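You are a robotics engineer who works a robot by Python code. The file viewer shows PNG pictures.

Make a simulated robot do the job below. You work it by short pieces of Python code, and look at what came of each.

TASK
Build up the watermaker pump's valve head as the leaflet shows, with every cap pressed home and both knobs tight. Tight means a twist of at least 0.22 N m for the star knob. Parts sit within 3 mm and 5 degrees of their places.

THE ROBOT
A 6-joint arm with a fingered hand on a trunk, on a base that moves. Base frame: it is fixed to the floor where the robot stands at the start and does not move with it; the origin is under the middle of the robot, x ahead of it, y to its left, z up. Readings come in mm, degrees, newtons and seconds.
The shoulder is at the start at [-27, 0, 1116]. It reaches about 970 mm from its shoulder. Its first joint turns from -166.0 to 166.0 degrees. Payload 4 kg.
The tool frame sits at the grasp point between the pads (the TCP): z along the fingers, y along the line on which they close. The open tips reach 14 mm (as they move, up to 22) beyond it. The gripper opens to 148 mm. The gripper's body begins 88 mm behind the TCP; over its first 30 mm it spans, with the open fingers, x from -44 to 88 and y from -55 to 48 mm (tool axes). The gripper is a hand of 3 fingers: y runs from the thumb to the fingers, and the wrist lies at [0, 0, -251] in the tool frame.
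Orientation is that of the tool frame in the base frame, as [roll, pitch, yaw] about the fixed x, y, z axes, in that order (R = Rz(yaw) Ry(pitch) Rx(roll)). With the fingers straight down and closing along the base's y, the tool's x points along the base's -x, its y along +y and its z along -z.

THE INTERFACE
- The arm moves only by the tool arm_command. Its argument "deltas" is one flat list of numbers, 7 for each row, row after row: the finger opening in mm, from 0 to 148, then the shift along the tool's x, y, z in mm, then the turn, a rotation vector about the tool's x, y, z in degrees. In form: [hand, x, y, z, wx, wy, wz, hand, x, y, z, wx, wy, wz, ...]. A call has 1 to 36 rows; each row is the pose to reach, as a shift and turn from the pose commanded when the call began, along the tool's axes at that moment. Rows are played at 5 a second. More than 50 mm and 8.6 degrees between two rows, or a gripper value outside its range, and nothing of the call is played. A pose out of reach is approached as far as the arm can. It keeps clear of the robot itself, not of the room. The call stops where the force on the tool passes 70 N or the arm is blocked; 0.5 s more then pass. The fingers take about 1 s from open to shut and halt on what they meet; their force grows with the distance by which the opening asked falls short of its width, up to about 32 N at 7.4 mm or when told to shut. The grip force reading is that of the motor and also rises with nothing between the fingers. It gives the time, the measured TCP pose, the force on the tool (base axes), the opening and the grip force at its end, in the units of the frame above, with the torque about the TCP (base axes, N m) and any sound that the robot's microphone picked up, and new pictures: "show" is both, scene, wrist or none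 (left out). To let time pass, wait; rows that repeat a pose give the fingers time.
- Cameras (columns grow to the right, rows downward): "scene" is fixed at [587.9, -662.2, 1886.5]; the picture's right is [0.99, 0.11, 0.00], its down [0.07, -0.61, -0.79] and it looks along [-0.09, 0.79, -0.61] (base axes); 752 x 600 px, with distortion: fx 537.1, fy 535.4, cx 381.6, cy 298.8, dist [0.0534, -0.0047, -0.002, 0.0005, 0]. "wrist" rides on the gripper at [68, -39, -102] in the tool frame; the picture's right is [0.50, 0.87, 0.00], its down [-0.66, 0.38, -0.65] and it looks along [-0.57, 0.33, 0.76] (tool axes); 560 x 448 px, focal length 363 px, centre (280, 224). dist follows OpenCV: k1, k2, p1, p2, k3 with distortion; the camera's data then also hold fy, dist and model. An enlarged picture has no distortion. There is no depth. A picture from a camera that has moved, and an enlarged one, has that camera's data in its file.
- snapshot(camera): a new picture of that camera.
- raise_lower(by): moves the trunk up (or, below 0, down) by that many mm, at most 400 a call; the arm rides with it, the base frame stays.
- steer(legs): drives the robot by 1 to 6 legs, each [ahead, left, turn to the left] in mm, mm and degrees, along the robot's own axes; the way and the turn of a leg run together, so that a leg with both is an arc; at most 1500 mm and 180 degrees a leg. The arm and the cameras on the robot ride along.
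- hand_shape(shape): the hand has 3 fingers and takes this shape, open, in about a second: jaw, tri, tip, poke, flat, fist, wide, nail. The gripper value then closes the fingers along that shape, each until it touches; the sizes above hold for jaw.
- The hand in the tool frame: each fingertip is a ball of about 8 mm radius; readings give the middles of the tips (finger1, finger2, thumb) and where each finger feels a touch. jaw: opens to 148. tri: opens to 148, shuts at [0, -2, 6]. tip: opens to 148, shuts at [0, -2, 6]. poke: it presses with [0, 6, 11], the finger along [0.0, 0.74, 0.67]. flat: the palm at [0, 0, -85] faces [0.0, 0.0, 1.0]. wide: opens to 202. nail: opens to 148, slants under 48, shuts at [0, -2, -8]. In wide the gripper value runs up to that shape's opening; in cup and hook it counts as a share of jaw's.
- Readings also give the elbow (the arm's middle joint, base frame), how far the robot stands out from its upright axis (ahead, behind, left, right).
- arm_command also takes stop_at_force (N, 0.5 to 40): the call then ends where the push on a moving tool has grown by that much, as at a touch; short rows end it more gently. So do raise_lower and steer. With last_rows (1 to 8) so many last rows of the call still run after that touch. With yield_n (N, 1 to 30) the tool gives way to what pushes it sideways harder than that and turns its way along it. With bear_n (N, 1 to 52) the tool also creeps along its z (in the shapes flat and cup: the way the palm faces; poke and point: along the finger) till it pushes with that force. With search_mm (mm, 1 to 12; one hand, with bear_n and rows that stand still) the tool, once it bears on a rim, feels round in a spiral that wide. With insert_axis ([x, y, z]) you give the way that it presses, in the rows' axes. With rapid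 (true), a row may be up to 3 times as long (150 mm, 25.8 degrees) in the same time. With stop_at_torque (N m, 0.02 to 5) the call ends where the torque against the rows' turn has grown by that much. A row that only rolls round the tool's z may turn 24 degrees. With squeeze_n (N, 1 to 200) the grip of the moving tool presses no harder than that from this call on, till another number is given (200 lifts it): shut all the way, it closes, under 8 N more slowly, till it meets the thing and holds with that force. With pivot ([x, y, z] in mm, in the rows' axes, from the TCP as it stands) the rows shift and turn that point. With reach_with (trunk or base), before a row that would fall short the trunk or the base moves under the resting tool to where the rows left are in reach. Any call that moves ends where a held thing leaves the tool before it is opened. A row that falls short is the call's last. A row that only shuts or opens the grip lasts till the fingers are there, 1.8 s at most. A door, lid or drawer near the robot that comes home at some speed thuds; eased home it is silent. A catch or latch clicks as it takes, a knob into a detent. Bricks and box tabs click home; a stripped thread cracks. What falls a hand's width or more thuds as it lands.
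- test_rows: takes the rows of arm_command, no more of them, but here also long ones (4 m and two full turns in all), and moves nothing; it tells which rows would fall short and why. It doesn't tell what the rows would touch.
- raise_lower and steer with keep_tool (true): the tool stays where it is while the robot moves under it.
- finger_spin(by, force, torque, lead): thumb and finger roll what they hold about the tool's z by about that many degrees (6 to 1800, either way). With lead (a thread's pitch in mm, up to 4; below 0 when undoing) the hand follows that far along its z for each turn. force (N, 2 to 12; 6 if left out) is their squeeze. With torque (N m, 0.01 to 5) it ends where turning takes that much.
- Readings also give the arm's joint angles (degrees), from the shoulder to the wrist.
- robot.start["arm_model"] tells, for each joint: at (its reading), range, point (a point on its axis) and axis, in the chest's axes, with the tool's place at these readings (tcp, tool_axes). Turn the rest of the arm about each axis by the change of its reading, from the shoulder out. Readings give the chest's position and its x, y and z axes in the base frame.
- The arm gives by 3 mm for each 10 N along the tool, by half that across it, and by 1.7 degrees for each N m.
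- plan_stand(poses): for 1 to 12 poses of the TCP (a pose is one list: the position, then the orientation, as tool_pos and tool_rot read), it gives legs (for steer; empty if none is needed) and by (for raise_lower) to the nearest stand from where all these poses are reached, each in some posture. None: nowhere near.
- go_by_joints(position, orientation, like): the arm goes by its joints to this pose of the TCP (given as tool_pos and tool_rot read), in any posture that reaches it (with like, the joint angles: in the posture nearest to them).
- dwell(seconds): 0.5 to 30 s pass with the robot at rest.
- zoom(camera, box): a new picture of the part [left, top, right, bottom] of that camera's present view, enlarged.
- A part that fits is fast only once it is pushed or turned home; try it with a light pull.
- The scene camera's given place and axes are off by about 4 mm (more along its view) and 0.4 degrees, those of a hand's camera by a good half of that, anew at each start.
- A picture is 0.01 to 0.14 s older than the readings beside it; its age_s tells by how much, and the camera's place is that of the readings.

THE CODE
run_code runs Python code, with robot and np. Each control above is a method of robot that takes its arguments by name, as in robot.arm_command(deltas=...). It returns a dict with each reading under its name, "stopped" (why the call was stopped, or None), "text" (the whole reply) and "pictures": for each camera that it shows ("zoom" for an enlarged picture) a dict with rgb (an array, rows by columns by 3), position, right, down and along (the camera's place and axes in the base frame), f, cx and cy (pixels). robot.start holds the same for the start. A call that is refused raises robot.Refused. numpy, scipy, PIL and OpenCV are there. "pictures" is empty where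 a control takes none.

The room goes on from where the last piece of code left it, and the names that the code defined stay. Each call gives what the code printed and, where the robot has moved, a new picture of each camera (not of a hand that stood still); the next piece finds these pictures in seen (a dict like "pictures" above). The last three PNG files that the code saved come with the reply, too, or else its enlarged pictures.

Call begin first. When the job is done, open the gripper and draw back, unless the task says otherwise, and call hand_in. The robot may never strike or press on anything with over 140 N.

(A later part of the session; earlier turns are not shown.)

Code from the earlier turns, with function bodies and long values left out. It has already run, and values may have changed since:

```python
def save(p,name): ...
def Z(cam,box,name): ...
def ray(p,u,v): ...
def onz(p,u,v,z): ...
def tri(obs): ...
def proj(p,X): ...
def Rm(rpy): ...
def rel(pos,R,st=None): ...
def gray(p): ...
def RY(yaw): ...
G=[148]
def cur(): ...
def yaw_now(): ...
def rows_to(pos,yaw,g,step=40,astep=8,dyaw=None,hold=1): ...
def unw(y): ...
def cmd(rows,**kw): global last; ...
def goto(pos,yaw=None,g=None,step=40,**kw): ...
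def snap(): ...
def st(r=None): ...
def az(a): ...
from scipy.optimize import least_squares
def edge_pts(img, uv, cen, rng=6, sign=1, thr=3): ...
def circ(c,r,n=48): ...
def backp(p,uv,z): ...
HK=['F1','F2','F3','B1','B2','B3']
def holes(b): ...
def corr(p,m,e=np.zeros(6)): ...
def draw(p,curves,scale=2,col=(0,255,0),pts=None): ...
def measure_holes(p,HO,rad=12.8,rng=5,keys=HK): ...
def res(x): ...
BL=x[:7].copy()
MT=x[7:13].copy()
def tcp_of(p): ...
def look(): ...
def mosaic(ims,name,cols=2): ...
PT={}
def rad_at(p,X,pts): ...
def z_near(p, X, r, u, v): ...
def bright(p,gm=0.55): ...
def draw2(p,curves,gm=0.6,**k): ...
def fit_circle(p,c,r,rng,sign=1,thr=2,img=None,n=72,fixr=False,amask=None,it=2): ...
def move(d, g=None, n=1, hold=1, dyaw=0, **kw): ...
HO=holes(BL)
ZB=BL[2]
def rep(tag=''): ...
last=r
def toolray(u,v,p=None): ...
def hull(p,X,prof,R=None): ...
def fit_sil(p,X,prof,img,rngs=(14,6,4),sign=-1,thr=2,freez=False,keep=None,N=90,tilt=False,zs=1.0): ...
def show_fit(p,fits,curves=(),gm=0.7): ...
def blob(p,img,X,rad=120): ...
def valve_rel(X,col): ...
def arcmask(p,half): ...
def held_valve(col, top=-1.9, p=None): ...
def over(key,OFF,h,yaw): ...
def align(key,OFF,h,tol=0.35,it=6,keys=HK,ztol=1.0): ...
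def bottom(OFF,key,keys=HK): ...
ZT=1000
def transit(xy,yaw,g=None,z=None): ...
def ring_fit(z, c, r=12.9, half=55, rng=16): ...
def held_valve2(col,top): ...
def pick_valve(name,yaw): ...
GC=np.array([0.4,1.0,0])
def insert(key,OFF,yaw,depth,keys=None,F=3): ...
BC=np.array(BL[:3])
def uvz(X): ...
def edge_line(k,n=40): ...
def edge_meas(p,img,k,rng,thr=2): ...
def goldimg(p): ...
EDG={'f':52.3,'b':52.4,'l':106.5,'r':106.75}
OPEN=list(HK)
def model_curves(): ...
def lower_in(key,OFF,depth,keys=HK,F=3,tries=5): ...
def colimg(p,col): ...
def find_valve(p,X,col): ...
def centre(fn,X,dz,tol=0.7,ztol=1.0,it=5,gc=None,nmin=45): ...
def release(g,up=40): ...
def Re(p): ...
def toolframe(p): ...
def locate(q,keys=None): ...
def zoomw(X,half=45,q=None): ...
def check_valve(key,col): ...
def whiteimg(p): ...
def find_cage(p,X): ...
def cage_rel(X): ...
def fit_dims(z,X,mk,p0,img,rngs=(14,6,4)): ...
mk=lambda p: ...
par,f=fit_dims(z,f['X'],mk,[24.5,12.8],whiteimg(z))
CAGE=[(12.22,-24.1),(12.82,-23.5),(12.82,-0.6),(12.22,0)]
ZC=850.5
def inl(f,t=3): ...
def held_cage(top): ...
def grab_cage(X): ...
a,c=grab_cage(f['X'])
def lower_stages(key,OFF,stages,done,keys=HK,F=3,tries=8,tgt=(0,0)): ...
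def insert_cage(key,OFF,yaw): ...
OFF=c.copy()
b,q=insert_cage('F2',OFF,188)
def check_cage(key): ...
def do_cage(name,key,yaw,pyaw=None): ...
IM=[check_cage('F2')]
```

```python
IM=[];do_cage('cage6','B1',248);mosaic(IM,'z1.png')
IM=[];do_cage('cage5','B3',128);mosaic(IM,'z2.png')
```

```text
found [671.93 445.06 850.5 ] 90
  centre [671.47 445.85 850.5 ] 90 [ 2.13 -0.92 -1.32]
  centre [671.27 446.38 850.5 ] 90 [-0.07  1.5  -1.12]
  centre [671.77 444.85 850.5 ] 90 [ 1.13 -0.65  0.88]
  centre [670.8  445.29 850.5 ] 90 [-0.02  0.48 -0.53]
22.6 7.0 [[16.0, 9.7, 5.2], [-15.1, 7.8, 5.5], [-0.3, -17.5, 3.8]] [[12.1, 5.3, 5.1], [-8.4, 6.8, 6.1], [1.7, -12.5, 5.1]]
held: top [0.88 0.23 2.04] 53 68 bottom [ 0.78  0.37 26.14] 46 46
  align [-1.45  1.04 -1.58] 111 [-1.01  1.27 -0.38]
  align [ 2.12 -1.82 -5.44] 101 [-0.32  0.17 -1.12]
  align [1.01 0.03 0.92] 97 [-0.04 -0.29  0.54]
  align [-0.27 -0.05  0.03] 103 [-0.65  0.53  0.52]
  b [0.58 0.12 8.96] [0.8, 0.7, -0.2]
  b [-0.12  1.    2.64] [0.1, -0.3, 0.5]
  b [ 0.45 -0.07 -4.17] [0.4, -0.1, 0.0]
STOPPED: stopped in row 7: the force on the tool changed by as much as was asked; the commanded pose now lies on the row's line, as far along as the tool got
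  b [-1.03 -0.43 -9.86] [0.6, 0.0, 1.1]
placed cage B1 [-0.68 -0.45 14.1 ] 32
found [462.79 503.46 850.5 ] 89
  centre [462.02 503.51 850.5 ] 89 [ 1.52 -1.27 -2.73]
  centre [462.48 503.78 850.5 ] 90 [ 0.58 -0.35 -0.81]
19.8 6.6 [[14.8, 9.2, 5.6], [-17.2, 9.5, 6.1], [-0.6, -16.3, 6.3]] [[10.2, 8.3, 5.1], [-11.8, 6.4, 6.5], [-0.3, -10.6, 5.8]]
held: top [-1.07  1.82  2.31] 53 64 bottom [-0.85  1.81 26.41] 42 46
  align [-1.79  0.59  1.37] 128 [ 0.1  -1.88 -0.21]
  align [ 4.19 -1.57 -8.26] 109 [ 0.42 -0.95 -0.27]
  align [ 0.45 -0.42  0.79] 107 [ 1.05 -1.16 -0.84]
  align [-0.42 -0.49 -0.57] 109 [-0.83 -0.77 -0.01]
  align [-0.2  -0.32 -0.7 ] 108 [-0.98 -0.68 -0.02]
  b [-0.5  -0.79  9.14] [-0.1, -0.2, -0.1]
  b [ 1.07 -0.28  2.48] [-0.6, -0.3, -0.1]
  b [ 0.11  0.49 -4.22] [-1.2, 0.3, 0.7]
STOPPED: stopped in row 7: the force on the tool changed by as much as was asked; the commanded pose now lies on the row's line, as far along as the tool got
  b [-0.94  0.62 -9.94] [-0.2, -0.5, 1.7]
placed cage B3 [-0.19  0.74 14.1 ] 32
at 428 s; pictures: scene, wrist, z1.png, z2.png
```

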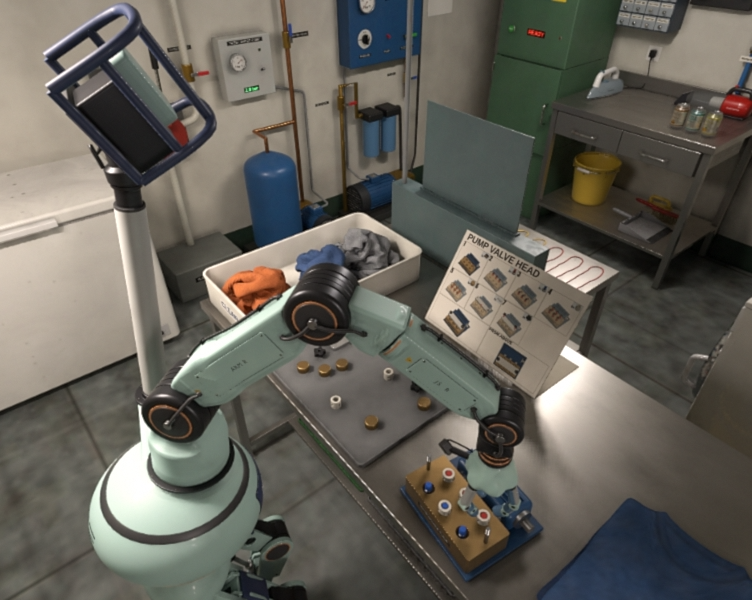

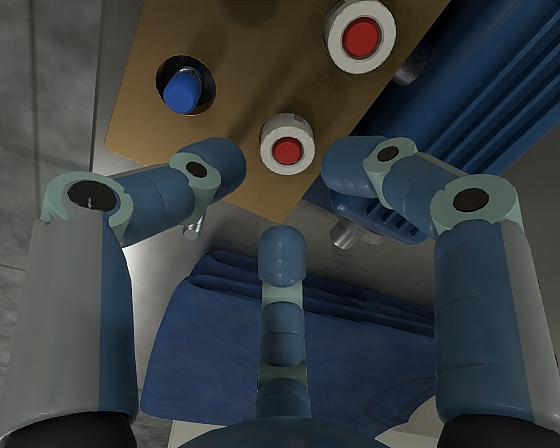

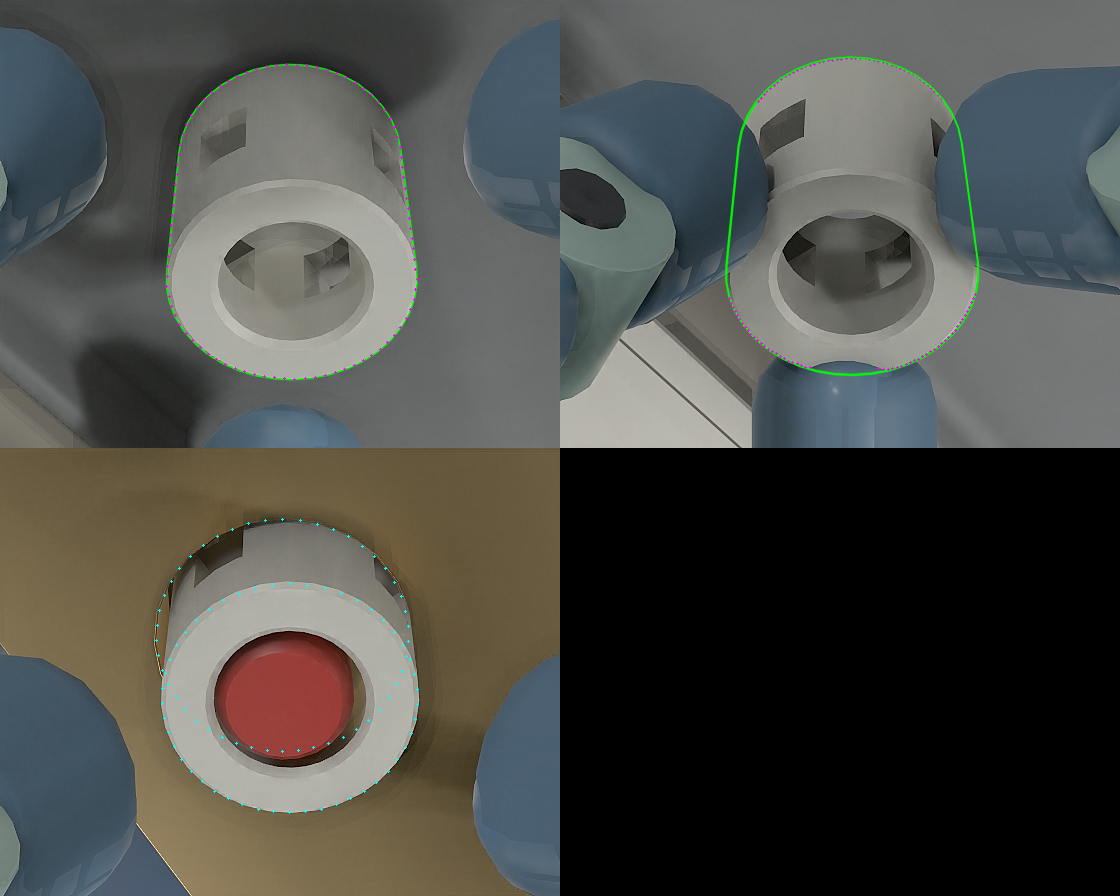

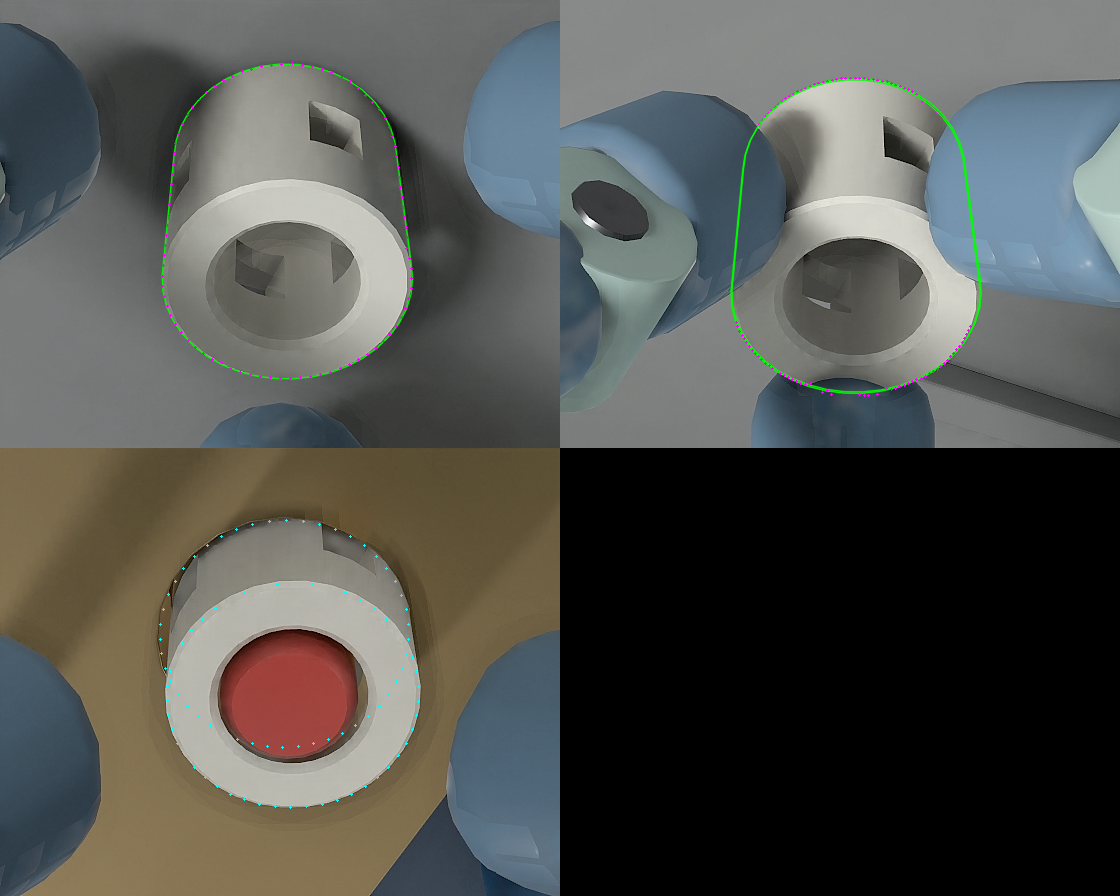

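```python
IM=[];do_cage('cage4','F1',188);mosaic(IM,'z1.png')
IM=[];do_cage('cage3','F3',188);mosaic(IM,'z2.png')
```

```text
found [490.43 366.15 850.5 ] 90
  centre [490.52 365.8  850.5 ] 90 [-1.74  1.84 -0.46]
  centre [491.32 365.72 850.5 ] 90 [-0.66  0.78 -0.4 ]
  centre [490.15 365.95 850.5 ] 90 [-0.63  0.87  0.64]
  centre [490.13 366.57 850.5 ] 90 [ 0.21 -0.3   0.26]
20.8 7.0 [[14.9, 9.1, 5.7], [-16.6, 10.4, 5.5], [0.0, -18.3, 6.4]] [[11.2, 4.9, 5.7], [-12.1, 6.0, 5.6], [0.0, -11.9, 6.6]]
held: top [-0.09  0.43  1.24] 51 67 bottom [-0.12  0.68 25.34] 46 46
  align [ 1.13 -0.14  2.13] 159 [-0.46  0.19  0.24]
  align [ 0.17  1.13 -4.6 ] 125 [-0.17  0.47  0.09]
  align [ 0.05  1.15 -0.6 ] 126 [ 1.12 -0.02  0.23]
  align [-0.86 -0.1  -0.13] 124 [ 0.3   2.1  -0.86]
  align [-0.98  1.05 -0.44] 127 [-0.06  1.11  0.25]
  b [1.39 0.31 9.77] [-0.4, -0.1, 1.9]
  b [-0.32 -0.01  2.14] [-0.2, -0.4, -0.1]
STOPPED: stopped in row 5: the force on the tool changed by as much as was asked; the commanded pose now lies on the row's line, as far along as the tool got
  b [ 0.22 -0.08 -1.39] [-1.7, -0.1, -1.4]
  b [ 0.08 -0.91 -4.06] [-1.2, 0.3, 0.1]
STOPPED: stopped in row 7: the force on the tool changed by as much as was asked; the commanded pose now lies on the row's line, as far along as the tool got
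  b [-0.3  -0.19 -9.09] [-0.3, 1.3, 0.8]
placed cage F1 [ 0.99 -0.04 14.1 ] 32
found [366.59 251.58 850.5 ] 89
  centre [366.92 251.46 850.5 ] 90 [-1.57 -0.51 -3.38]
  centre [367.24 251.33 850.5 ] 90 [-1.32 -1.38 -0.04]
  centre [367.77 252.32 850.5 ] 90 [ 0.21  0.39 -0.56]
21.3 6.2 [[16.1, 7.8, 6.0], [-16.2, 8.9, 6.4], [0.2, -18.7, 5.4]] [[10.1, 5.6, 5.8], [-11.0, 7.3, 6.0], [0.0, -11.9, 4.9]]
held: top [-0.64  0.62  2.06] 54 67 bottom [-0.27  0.15 26.16] 46 46
  align [ 0.35  1.54 -2.33] 112 [ 0.22 -0.13  0.26]
  align [-0.96 -0.52 -3.9 ] 91 [-0.76  0.76 -0.63]
  align [ 1.   -1.18  0.59] 90 [-0.49  0.39 -0.65]
  align [ 0.05 -0.22  0.09] 88 [-0.01  0.51  0.27]
  b [-0.19 -0.68 10.56] [0.5, -0.1, -0.5]
  b [ 0.22 -0.    1.85] [-0.3, -0.1, -0.4]
STOPPED: stopped in row 5: the force on the tool changed by as much as was asked; the commanded pose now lies on the row's line, as far along as the tool got
  b [-0.36  0.74 -2.52] [-0.5, -0.1, -0.6]
  b [ 0.76  0.72 -3.21] [-0.4, -0.2, 2.1]
  b [ -0.19  -1.4  -11.32] [0.5, -0.6, 0.4]
placed cage F3 [-0.62 -0.66 14.1 ] 32
at 494 s; pictures: scene, wrist, z1.png, z2.png
```

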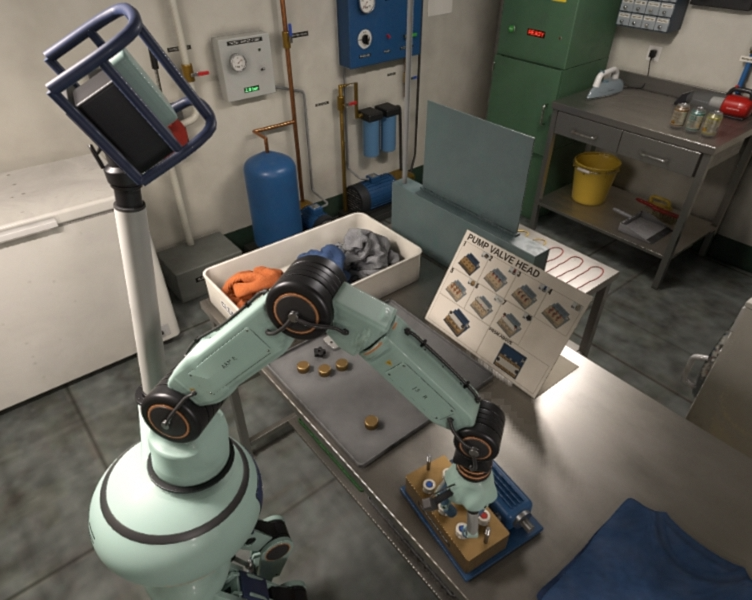

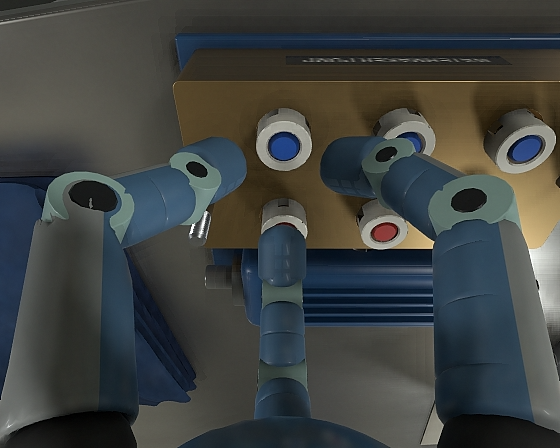

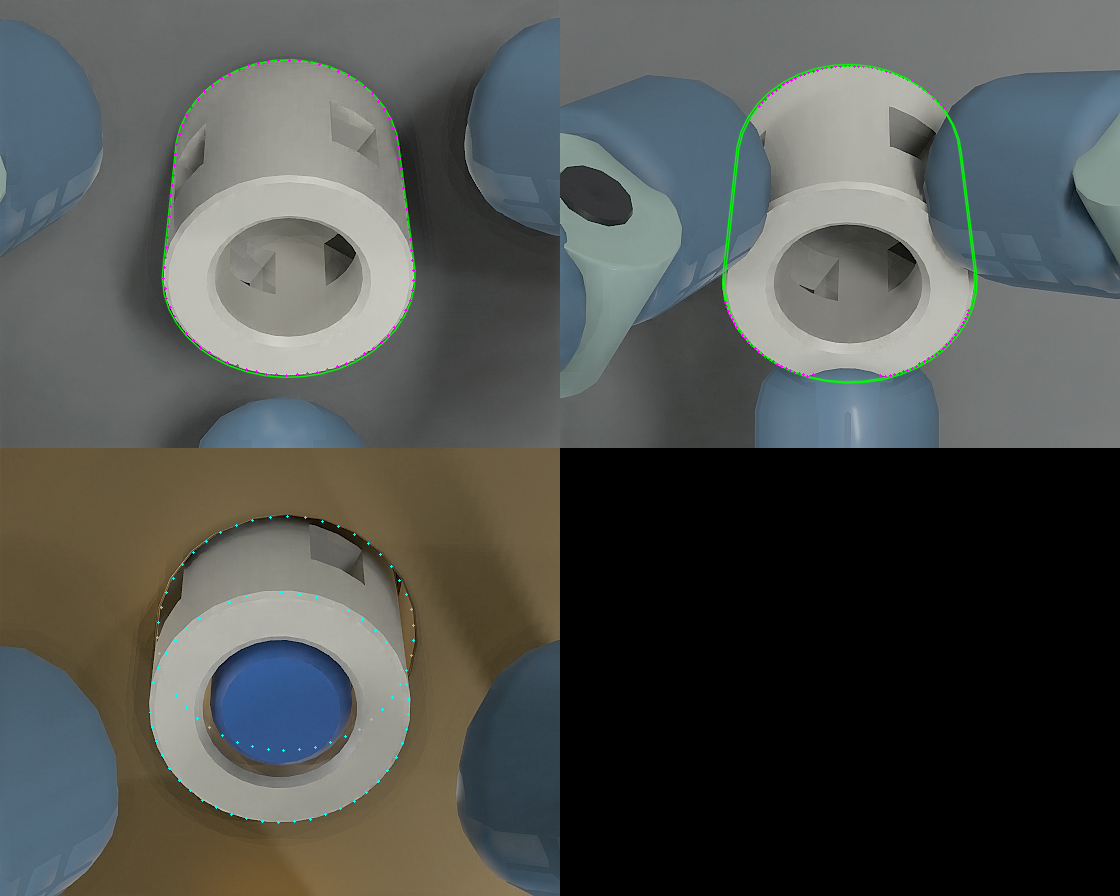

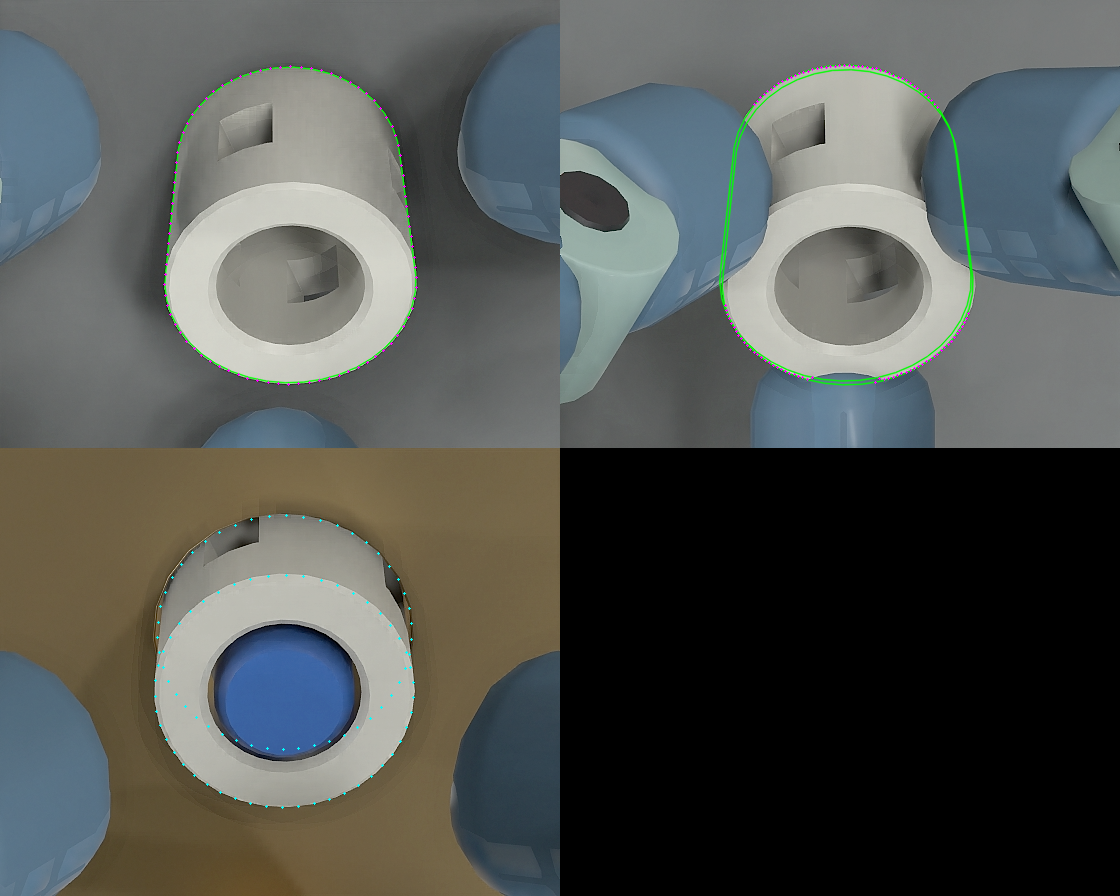

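```python
def measure_tops(h,r,imgf,yaws=(188,8),sign=-1,half=100):
    obs={k:[] for k in HK};qs=[]
    p,_=cur();goto([p[0],p[1],ZT])
    for yaw in yaws:
        goto(BC+az(yaw+29.8)*25+[0,0,105],yaw,g=148);move([0,0,0],hold=2)
        q=locate(look());qs.append(q);print(q['e'],q['nin'])
        for k in HK:
            z=zoomw(HO[k]+[0,0,h-5],45,q)
            am=lambda a,z=z,k=k:np.abs((a-np.degrees(np.arctan2(*(z['position']-HO[k])[[1,0]]))+180)%360-180)>half
            c_,r_,n_,e_=fit_circle(z,HO[k]+[0,0,h],r,12,sign=sign,img=imgf(z),amask=am,fixr=True,n=120)
            obs[k].append((z,*proj(z,c_)))
    out={}
    for k in HK:
        X,e=tri(obs[k]);out[k]=X;print(k,uvz(X)-uvz(HO[k]),e)
    return out,qs
CT_,qs=measure_tops(14.1,12.7,whiteimg);mosaic(qs,'z1.png')
```

```text
[-0.13 -0.41  0.15 -0.    0.   -0.03] 116
[-0.18  3.71  0.6  -0.66  0.    0.01] 94
F1 [ 0.21  0.85 14.13] [0.3, 0.3]
F2 [-0.85 -0.9  14.52] [0.38, 0.38]
F3 [-0.5  -1.02 14.74] [0.18, 0.18]
B1 [-0.53 -0.62 13.94] [0.41, 0.41]
B2 [-0.78  0.32 14.12] [0.45, 0.45]
B3 [-1.04  0.21 14.17] [0.3, 0.3]
at 503 s; pictures: scene, wrist, z1.png
```

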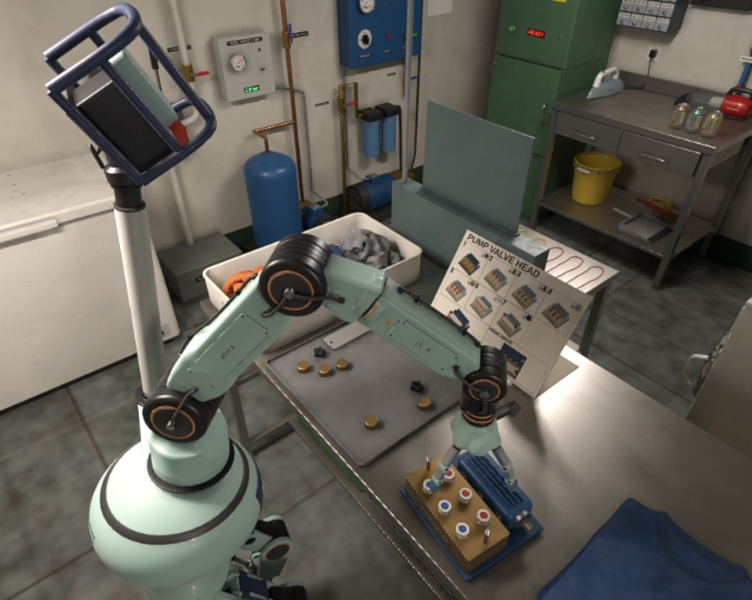

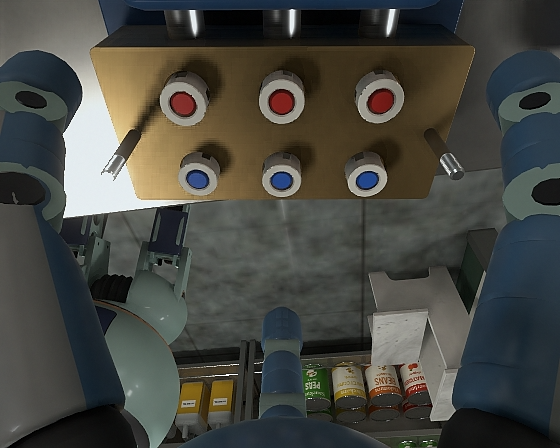

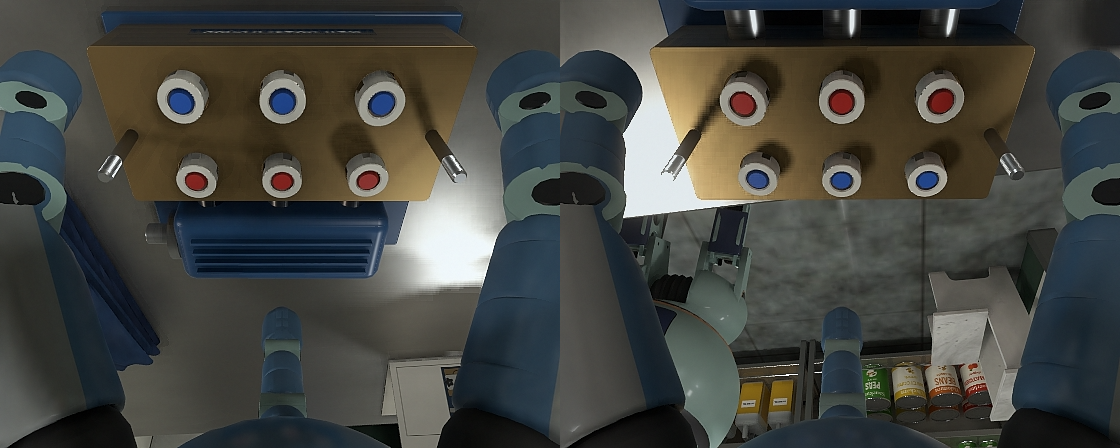

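```python
def locate(q,keys=None):
    keys=[k for k in (keys or HK) if k in OPEN]
    g=np.log(gray(q)+8)*50;gg=goldimg(q);e=np.zeros(6);p0=q['raw']
    for rng in (6,3,2):
        qq=corr(p0,MT,e);D={};Ls=[]
        for k in keys:
            uv=proj(qq,circ(HO[k],BL[6]));ee,ok=edge_pts(g,uv,proj(qq,HO[k]),rng=rng,thr=3)
            if ok.sum()>15: D[k]=ee[ok]
        for k in 'fblr':
            ee,n=edge_meas(qq,gg,k,rng)
            if len(ee)>4: Ls.append((ee,n,EDG[k]))
        c=3 if rng>3 else 1.2
        def data(e):
            qq=corr(p0,MT,e)
            return np.concatenate([(np.linalg.norm(backp(qq,D[k],ZB)-HO[k],axis=1)-BL[6])/0.15 for k in D]+[((backp(qq,ee,ZB)-BC)@n-o)/0.2 for ee,n,o in Ls]+[np.zeros(0)])
        def f(e):
            r=data(e);return np.r_[0.6*np.sign(r)*c*np.sqrt(np.log1p((r/c)**2)),e[:3]/0.7,e[3:]/0.06]
        s=least_squares(f,e);e=s.x
    out=corr(p0,MT,e);out['raw']=p0;out['e']=e;out['nin']=int((np.abs(data(e))<2).sum());out['tcp']=toolframe(out)[1]
    out['per']=[int((np.abs((backp(out,ee,ZB)-BC)@n-o)<0.4).sum()) for ee,n,o in Ls]
    return out
for q in qs:
    q2=locate(q);print(q2['e'],q2['nin'],q2['per'])
def capimg(p):
    a=np.asarray(p['rgb']).astype(float)+5
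    return np.log(a[...,0]/a[...,2])*100
CAP=[(16.3,-18),(16.9,-17.4),(16.9,-1.2),(15.7,0)];ZP=844.4
X=np.array([*PT['cap1'][:2],ZP]);transit(X,188,g=50);goto(X+[0,0,35],188);move([0,0,0],hold=2)
mk=lambda p:([(p[1]-0.3,-p[0]),(p[1],-p[0]+0.3),(p[1],-1.3),(p[1]-1.3,0)],826.4+p[0])
z=zoomw(X-[0,0,8],75);f=fit_sil(z,X,CAP,capimg(z),rngs=(30,10,5))
par,f=fit_dims(z,f['X'],mk,[18,16.9],capimg(z));print(par,f['X']);IM=[show_fit(z,[f])]
R,t=toolframe(z);d=f['X']+[0,0,2]-(t+R@GC);move([d[0],d[1],-15],hold=2)
z=zoomw(f['X']-[0,0,8],80);par,f=fit_dims(z,f['X'],mk,[18,16.9],capimg(z));print(par,f['X']);IM.append(show_fit(z,[f]));mosaic(IM,'z1.png')
```

```text
[-0.08 -0.41  0.2  -0.01  0.01 -0.01] 114 [40, 38, 17, 19]
[ 0.3   0.91  1.32 -0.03  0.02 -0.05] 77 [9, 40, 12, 16]
[18.34 16.81] [466.37 197.78 844.74]
[20.88 15.8 ] [464.2  197.92 847.28]
at 512 s; pictures: scene, wrist, z1.png
```

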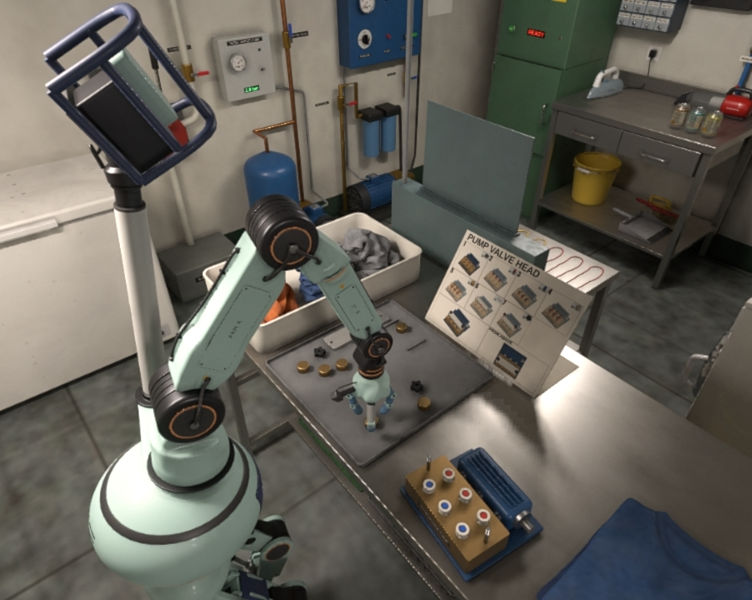

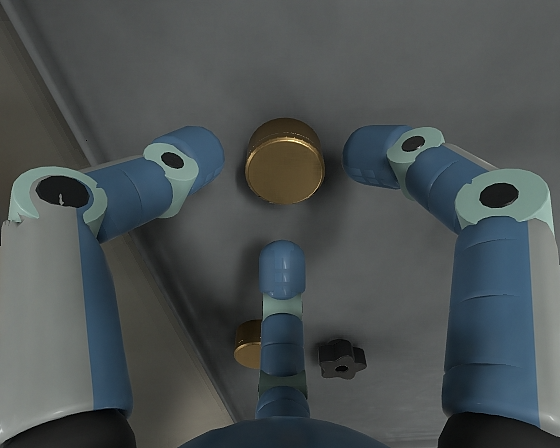

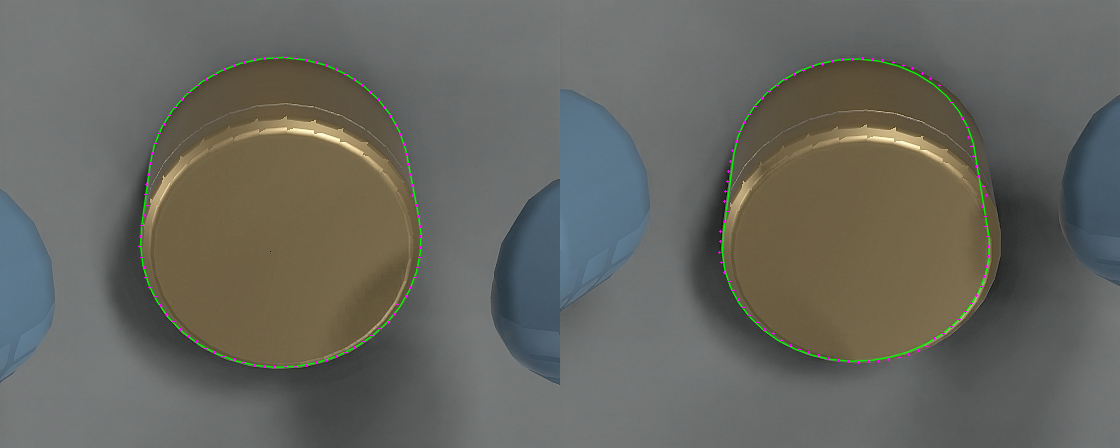

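```python
CAP=[(16.5,-18.3),(16.8,-18.0),(16.8,-1.3),(15.5,0)];ZP=844.7;HP=18.3
def cap_rel(X):
    z=zoomw(X-[0,0,8],85);f=fit_sil(z,X,CAP,capimg(z),rngs=(36,16,8,4));f['n']=inl(f);return z,f
def held_cap(top):
    q=look();R,t=toolframe(q)
    z=zoomw(t+[0,0,top-8],85,q);t=z['tcp']
    X=t+R@np.array([0.4,1.0,0])+[0,0,top];img=capimg(z)
    fb=fit_sil(z,X,CAP,img,rngs=(20,8,4),thr=1.0,keep=lambda Q,n:(n[:,1]<-0.6),N=200,sign=-1)
    ft=fit_sil(z,X,CAP,img,rngs=(20,8,4),thr=1.0,keep=lambda Q,n:(n[:,1]>0.3),N=200)
    a=R.T@(ft['X']-t);c=R.T@(fb['X']-t)+[0,0,HP]
    print('held: top',a,inl(ft),ft['N'],'bottom',c,inl(fb),fb['N'])
    return z,a,c,show_fit(z,[fb,ft])
def grab_cap(X):
    z,f=cap_rel(X);X=f['X'];R,t=toolframe(z);d=X+[0,0,0.5]-(t+R@GC);print('found',X,f['n']);assert f['n']>45
    move([d[0],d[1],-3],hold=0);r=move([0,0,d[2]+3],n=3,hold=2,stop_at_force=5);assert not r['stopped']
    X,z,f=centre(cap_rel,X,0.5,tol=1.0,ztol=1.2)
    top=X[2]-z['tcp'][2];im0=show_fit(z,[f])
    r=cmd([[0,0,0,0,0,0,0]]*3,squeeze_n=7.5);print(r['opening'],r['grip_force'],r['fingertips'],r.get('touch'))
    cmd([[0,0,0,0,0,0,0]]*2,squeeze_n=12)
    move([0,0,24],n=3,hold=0);move([0,0,30],n=2,hold=2)
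    z,a,c,im=held_cap(top);IM.extend([im0,im]);return a,c
IM=[];a,c=grab_cap(np.array([466.4,197.8,ZP]));mosaic(IM,'z1.png');st()
```

```text
found [464.58 199.01 844.7 ] 87
  centre [466.67 199.69 844.7 ] 78 [3.07 1.57 0.92]
  centre [464.63 199.39 844.7 ] 88 [-0.2  -0.48  1.52]
  centre [466.57 198.56 844.7 ] 90 [ 1.24 -0.01 -1.45]
  centre [465.91 199.76 844.7 ] 76 [ 0.16  0.76 -0.82]
29.9 4.8 [[21.0, 11.9, 6.7], [-19.2, 11.5, 6.0], [0.6, -21.8, 4.7]] [[15.0, 9.6, 6.4], [-14.1, 8.2, 5.8], [1.3, -16.1, 4.9]]
held: top [0.11 1.8  1.32] 74 75 bottom [ 0.93  1.23 19.62] 53 53
{'time_s': 520.1, 'tool_pos': [465.6, 198.4, 897.3], 'tool_rot': [-180.0, -0.5, -172.4], 'ft_force': [-0.5, 0.1, -1.3], 'mean force': [0.39, -0.14, -0.25], 'moment': [0.0, 0.02, -0.01], 'opening': 29.6, 'grip_force': 12.1}
at 520 s; pictures: scene, wrist, z1.png
```

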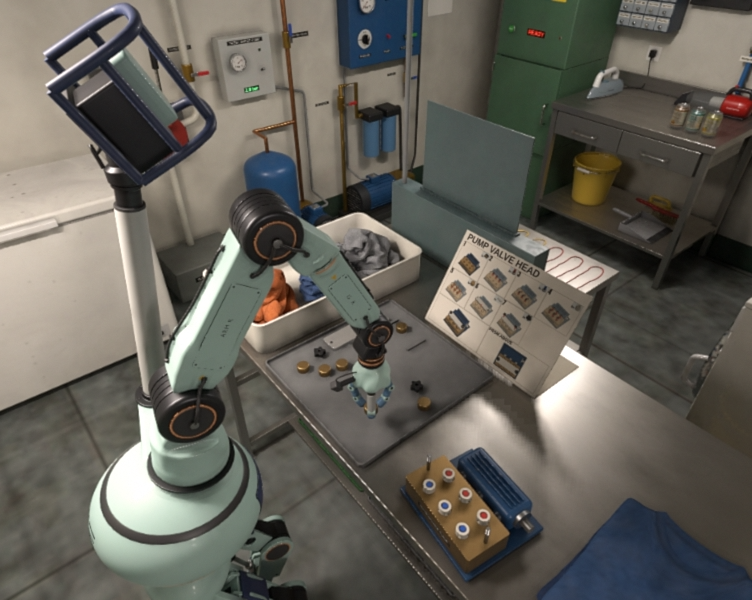

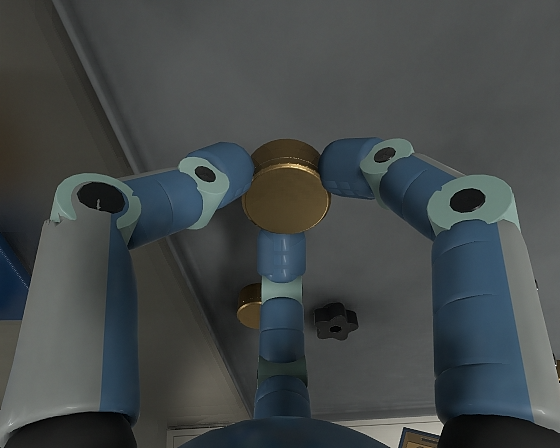

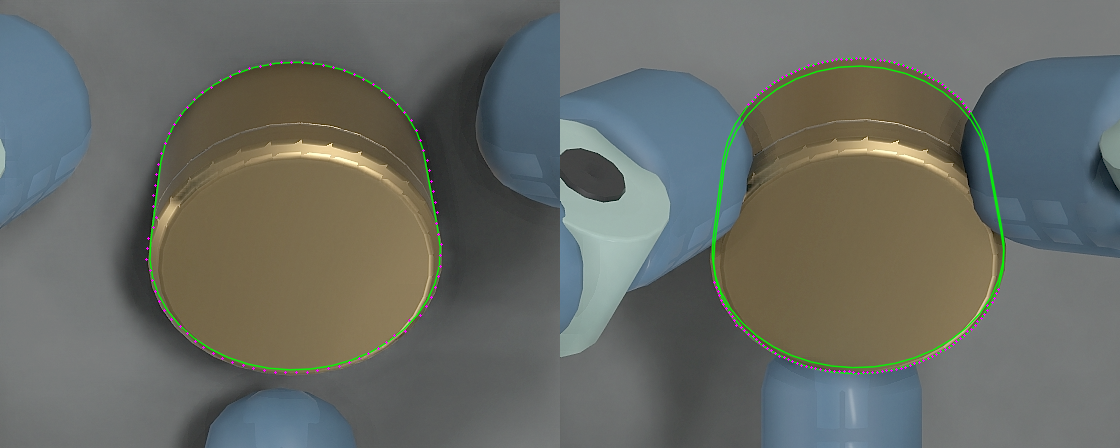

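```python
def cap_off(a,c): return np.array([(a[0]+c[0])/2,(a[1]+c[1])/2,c[2]])
def approach_cap(key,OFF,yaw):
    tg=(CT_[key]-HO[key])*[0.6,0.6,0];O2=OFF-RY(yaw).T@tg
    P=over(key,O2,0,yaw)
    transit(P,yaw);goto(over(key,O2,58,yaw),yaw)
    q,d=align(key,O2,58,tol=2,ztol=3,it=2)
    r=move([d[0],d[1],d[2]-36],n=3,hold=1,stop_at_force=5);assert not r['stopped']
    q,d=align(key,O2,17.5,tol=0.5,it=5);print(q['per'])
    return O2,q,d
OFF=cap_off(a,c)
O2,q,d=approach_cap('F2',OFF,188)
IM=[draw2(q,model_curves()),zoomw(HO['F2']+[0,0,20],80,q)]
r=move([d[0]*.7,d[1]*.7,d[2]-7],n=7,hold=0,stop_at_force=3);b,q=bottom(O2,'F2');print(b,r['ft_force'],r.get('sound'))
if not r['stopped']:
    r=move([-b[0]*.7,-b[1]*.7,-b[2]-1],n=11,hold=0,stop_at_force=3);b,q=bottom(O2,'F2');print(b,r['text'])
IM+=[draw2(q,model_curves()),zoomw(HO['F2']+[0,0,10],80,q)];mosaic(IM,'z1.png')
```

```text
align [-0.41 -0.4  -1.38] 81 [0.36 0.5  0.82]
  align [ 1.06 -2.08 -2.19] 77 [ 0.42  0.33 -0.22]
  align [ 0.65 -0.01 -1.08] 76 [ 1.24  0.79 -0.24]
  align [-0.33 -0.1   0.29] 81 [-0.02  0.04 -0.51]
[40, 23, 8, 10]
[ 0.68  1.47 10.72] [0.1, -0.3, -1.8] None
[ 0.86 -0.45 -0.5 ] time_s: 531.6
tool_pos: [648.1, -41.6, 902.0]
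tool_rot: [179.8, -0.1, -172.1]
ft_force: [-0.9, -0.1, 0.0]
moment: [-0.01, -0.02, 0.03]
opening: 29.3
grip_force: 12.2
shape: tip
fingertips: [[19.5, 11.9, 5.5], [-18.7, 11.4, 5.8], [0.4, -20.9, 4.8]]
touch: [[15.4, 8.9, 4.7], [-13.6, 8.2, 5.8], [1.1, -15.9, 5.0]]
joint angles: [33.5, 29.3, 0.0, 104.5, 7.3, 39.7, -106.9]
elbow: [399.7, -9.3, 1395.1]
joints allow a turn about the tool's z of: [280.0, -60.0]
trunk travel left (down, up): [-266.0, 51.0]
robot x, y, heading: [168.5, 0.4, 29.6]
stands out: [457.0, 284.0, 333.0, 335.0]
chest position: [121.0, -30.4, 1119.5]
chest axes: [[0.8597, 0.4909, -0.141], [-0.4959, 0.8684, 0.0], [0.1225, 0.0699, 0.99]]
at 532 s; pictures: scene, wrist, z1.png
```

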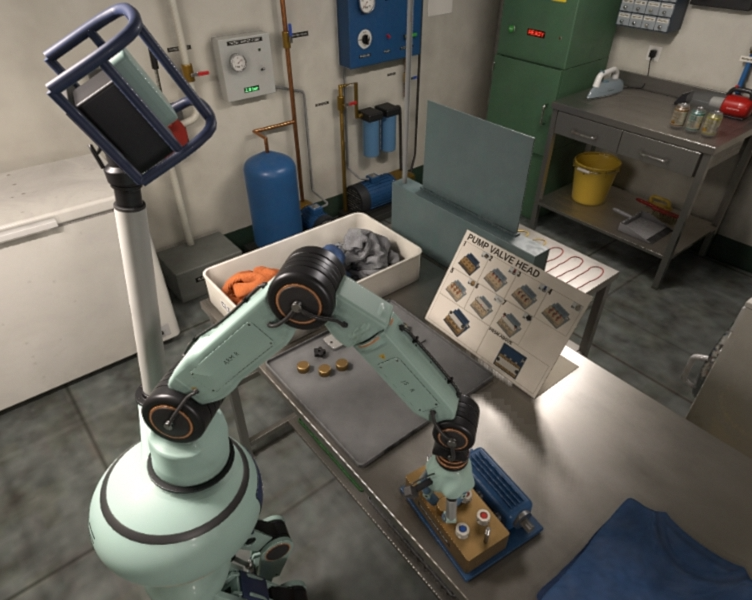

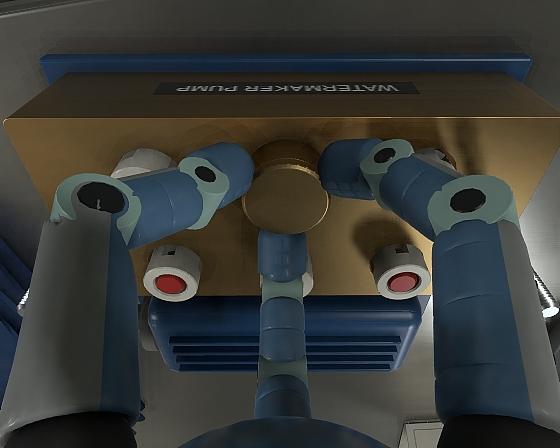

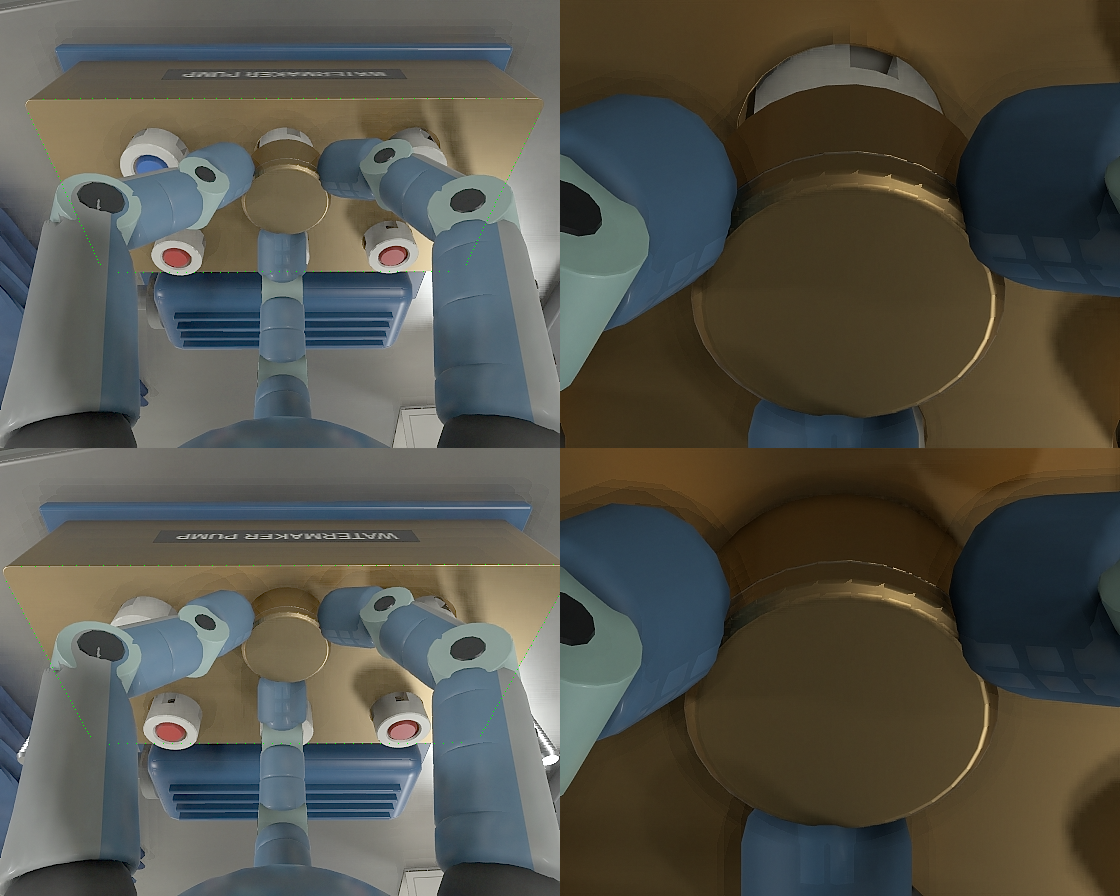

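```python
def extra(r): return [l for l in r['text'].split('\n') if any(w in l for w in ('sound','click','heard','snap','felt','search','sank','thud','crack'))]
for i in range(6):
    r=move([0,0,-1.0],hold=2);b,q=bottom(O2,'F2');print(b,r['mean force'],extra(r))
    if r['mean force'][2]>9: break
print(r['text'])
```

```text
[ 0.67 -0.47 -0.78] [-0.34, -0.18, 1.77] []
[ 0.76 -0.62 -0.91] [0.13, -0.44, 2.34] []
[ 0.5 -0.4 -1.8] [1.86, -1.9, 5.62] []
[ 0.47 -0.56 -2.25] [2.13, -0.36, 6.71] []
[ 0.35 -0.48 -2.67] [1.98, 0.18, 6.78] []
[ 0.47 -0.44 -3.23] [1.93, 0.69, 8.67] []
time_s: 536.0
tool_pos: [647.5, -42.4, 899.6]
tool_rot: [179.8, 0.3, -172.2]
ft_force: [1.9, 1.3, 9.0]
mean force: [1.93, 0.69, 8.67]
moment: [0.05, -0.01, -0.01]
opening: 29.5
grip_force: 12.4
shape: tip
fingertips: [[19.4, 11.3, 5.0], [-18.9, 9.9, 5.7], [0.4, -20.9, 4.8]]
touch: [[15.0, 8.9, 4.1], [-13.1, 9.5, 5.1], [0.5, -16.1, 4.1]]
joint angles: [33.5, 29.5, 0.0, 104.8, 7.5, 39.0, -107.2]
elbow: [402.1, -9.1, 1395.6]
joints allow a turn about the tool's z of: [280.0, -60.0]
trunk travel left (down, up): [-266.0, 51.0]
robot x, y, heading: [168.5, 0.4, 29.6]
stands out: [456.0, 284.0, 333.0, 334.0]
chest position: [120.6, -30.3, 1119.5]
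chest axes: [[0.8598, 0.4909, -0.1408], [-0.4959, 0.8684, -0.0002], [0.1221, 0.07, 0.99]]
at 536 s; pictures: scene, wrist
```

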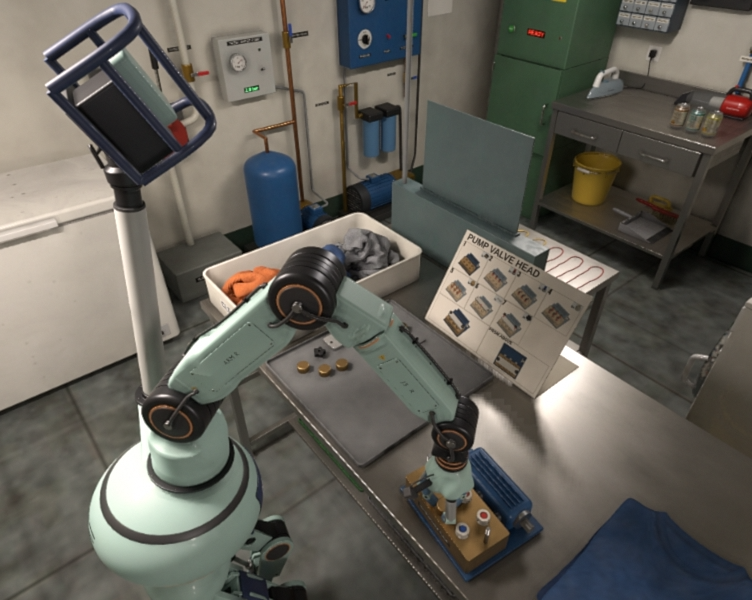

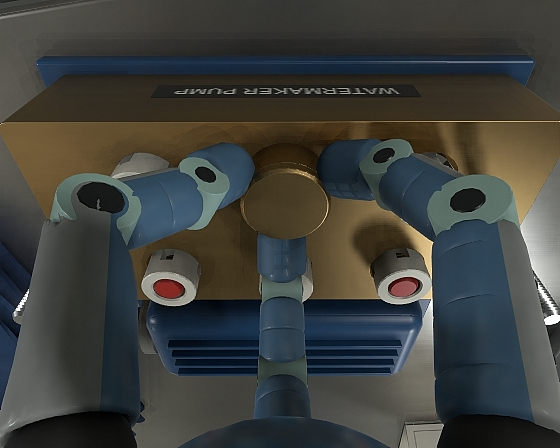

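```python
move([0,0,3.5],hold=1);st()
cmd([[42,0,0,0,0,0,0]]*3);move([0,0,26],n=3,hold=2)
q=locate(look());z=zoomw(HO['F2']+[0,0,10],75,q);IM=[show_fit(z,[],[circ(HO['F2']+[0,0,17.5],16.5),circ(HO['F2'],16.8)])]
cmd([[8,0,0,0,0,0,0]]*3,squeeze_n=200)
TIP=np.array([0,0,14.3])
q,d=align('F2',TIP,21,tol=0.8,it=3)
r=move([0,0,-6],n=6,hold=0,stop_at_force=3);b,q=bottom(TIP,'F2');print(b,r['ft_force'],r.get('touch'))
for i in range(9):
    r=move([0,0,-1.6],hold=2);b,q=bottom(TIP,'F2');print(b,r['mean force'],extra(r),r['fingertips'])
    if r['mean force'][2]>32: break
print(r['text'])
move([0,0,-b[2]+32],n=4,hold=2);cmd([[50,0,0,0,0,0,0]]*3)
q=locate(look());z=zoomw(HO['F2']+[0,0,10],75,q);IM+=[show_fit(z,[],[circ(HO['F2']+[0,0,17.5],16.5),circ(HO['F2'],16.8)])];mosaic(IM,'z1.png')
```

```text
{'time_s': 536.5, 'tool_pos': [647.4, -43.5, 901.7], 'tool_rot': [179.8, 0.0, -172.1], 'ft_force': [0.6, 0.5, 1.8], 'mean force': None, 'moment': [0.02, 0.0, 0.01], 'opening': 29.4, 'grip_force': 11.9}
  align [-0.02  1.5  -6.85] 85 [ 0.02  0.48 -0.05]
  align [ 0.1   0.22 -1.33] 72 [ 0.07  0.44 -0.62]
  align [0.23 0.06 0.69] 73 [ 0.1   0.93 -0.58]
STOPPED: stopped in row 4: the force on the tool changed by as much as was asked; the commanded pose now lies on the row's line, as far along as the tool got
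[ 0.04 -0.78 18.71] [-0.6, -0.3, 0.6] [None, None, [-0.6, -13.2, 15.1]]
[ 0.02 -0.98 18.54] [-0.22, -0.51, 4.4] [] [[10.6, 5.9, 5.8], [-10.3, 6.3, 6.1], [-0.6, -13.1, 5.8]]
[-0.01 -0.76 18.51] [-0.37, -1.4, 8.14] [] [[10.6, 5.9, 5.8], [-10.3, 6.3, 6.1], [-0.6, -13.1, 5.8]]
[-0.02 -0.08 18.2 ] [-0.71, -2.32, 10.29] [] [[9.5, 5.1, 6.2], [-10.1, 6.2, 4.9], [-0.2, -13.0, 6.0]]
[ 0.25 -0.83 17.73] [0.08, -4.13, 11.48] [] [[8.6, 4.2, 4.8], [-7.9, 3.9, 5.2], [-0.7, -9.6, 5.8]]
[ 0.38 -0.31 17.96] [-1.22, -1.75, 16.93] [] [[10.0, 6.0, 4.6], [-9.9, 6.1, 4.8], [-0.3, -11.5, 5.3]]
[ 0.43 -0.1  18.3 ] [-3.78, 0.24, 23.47] [] [[10.1, 4.5, 5.5], [-10.1, 5.6, 5.7], [0.0, -11.0, 6.0]]
[ 0.25  0.2  18.45] [-4.18, 0.06, 27.69] [] [[10.1, 4.5, 5.5], [-10.1, 5.6, 5.7], [0.0, -11.0, 6.0]]
[ 0.2   0.27 18.4 ] [-3.98, -0.22, 32.23] [] [[10.1, 4.5, 5.5], [-10.1, 5.6, 5.7], [0.0, -11.0, 6.0]]
time_s: 550.3
tool_pos: [646.3, -39.9, 915.8]
tool_rot: [179.9, 0.3, -172.2]
ft_force: [-4.7, -0.3, 31.2]
mean force: [-3.98, -0.22, 32.23]
moment: [-0.05, 0.15, -0.03]
opening: 7.0
grip_force: 0.1
shape: tip
fingertips: [[10.1, 4.5, 5.5], [-10.1, 5.6, 5.7], [0.0, -11.0, 6.0]]
touch: [[9.1, 5.0, 14.9], [-7.7, 5.7, 14.8], [0.3, -12.1, 14.8]]
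joint angles: [33.3, 28.1, 0.0, 104.1, 6.9, 41.1, -106.3]
elbow: [394.7, -10.8, 1398.8]
joints allow a turn about the tool's z of: [280.0, -60.0]
trunk travel left (down, up): [-266.0, 51.0]
robot x, y, heading: [168.5, 0.4, 29.6]
stands out: [454.0, 285.0, 335.0, 327.0]
chest position: [120.2, -30.4, 1119.8]
chest axes: [[0.86, 0.4909, -0.1392], [-0.4959, 0.8684, -0.0011], [0.1203, 0.07, 0.9903]]
at 553 s; pictures: scene, wrist, z1.png
```

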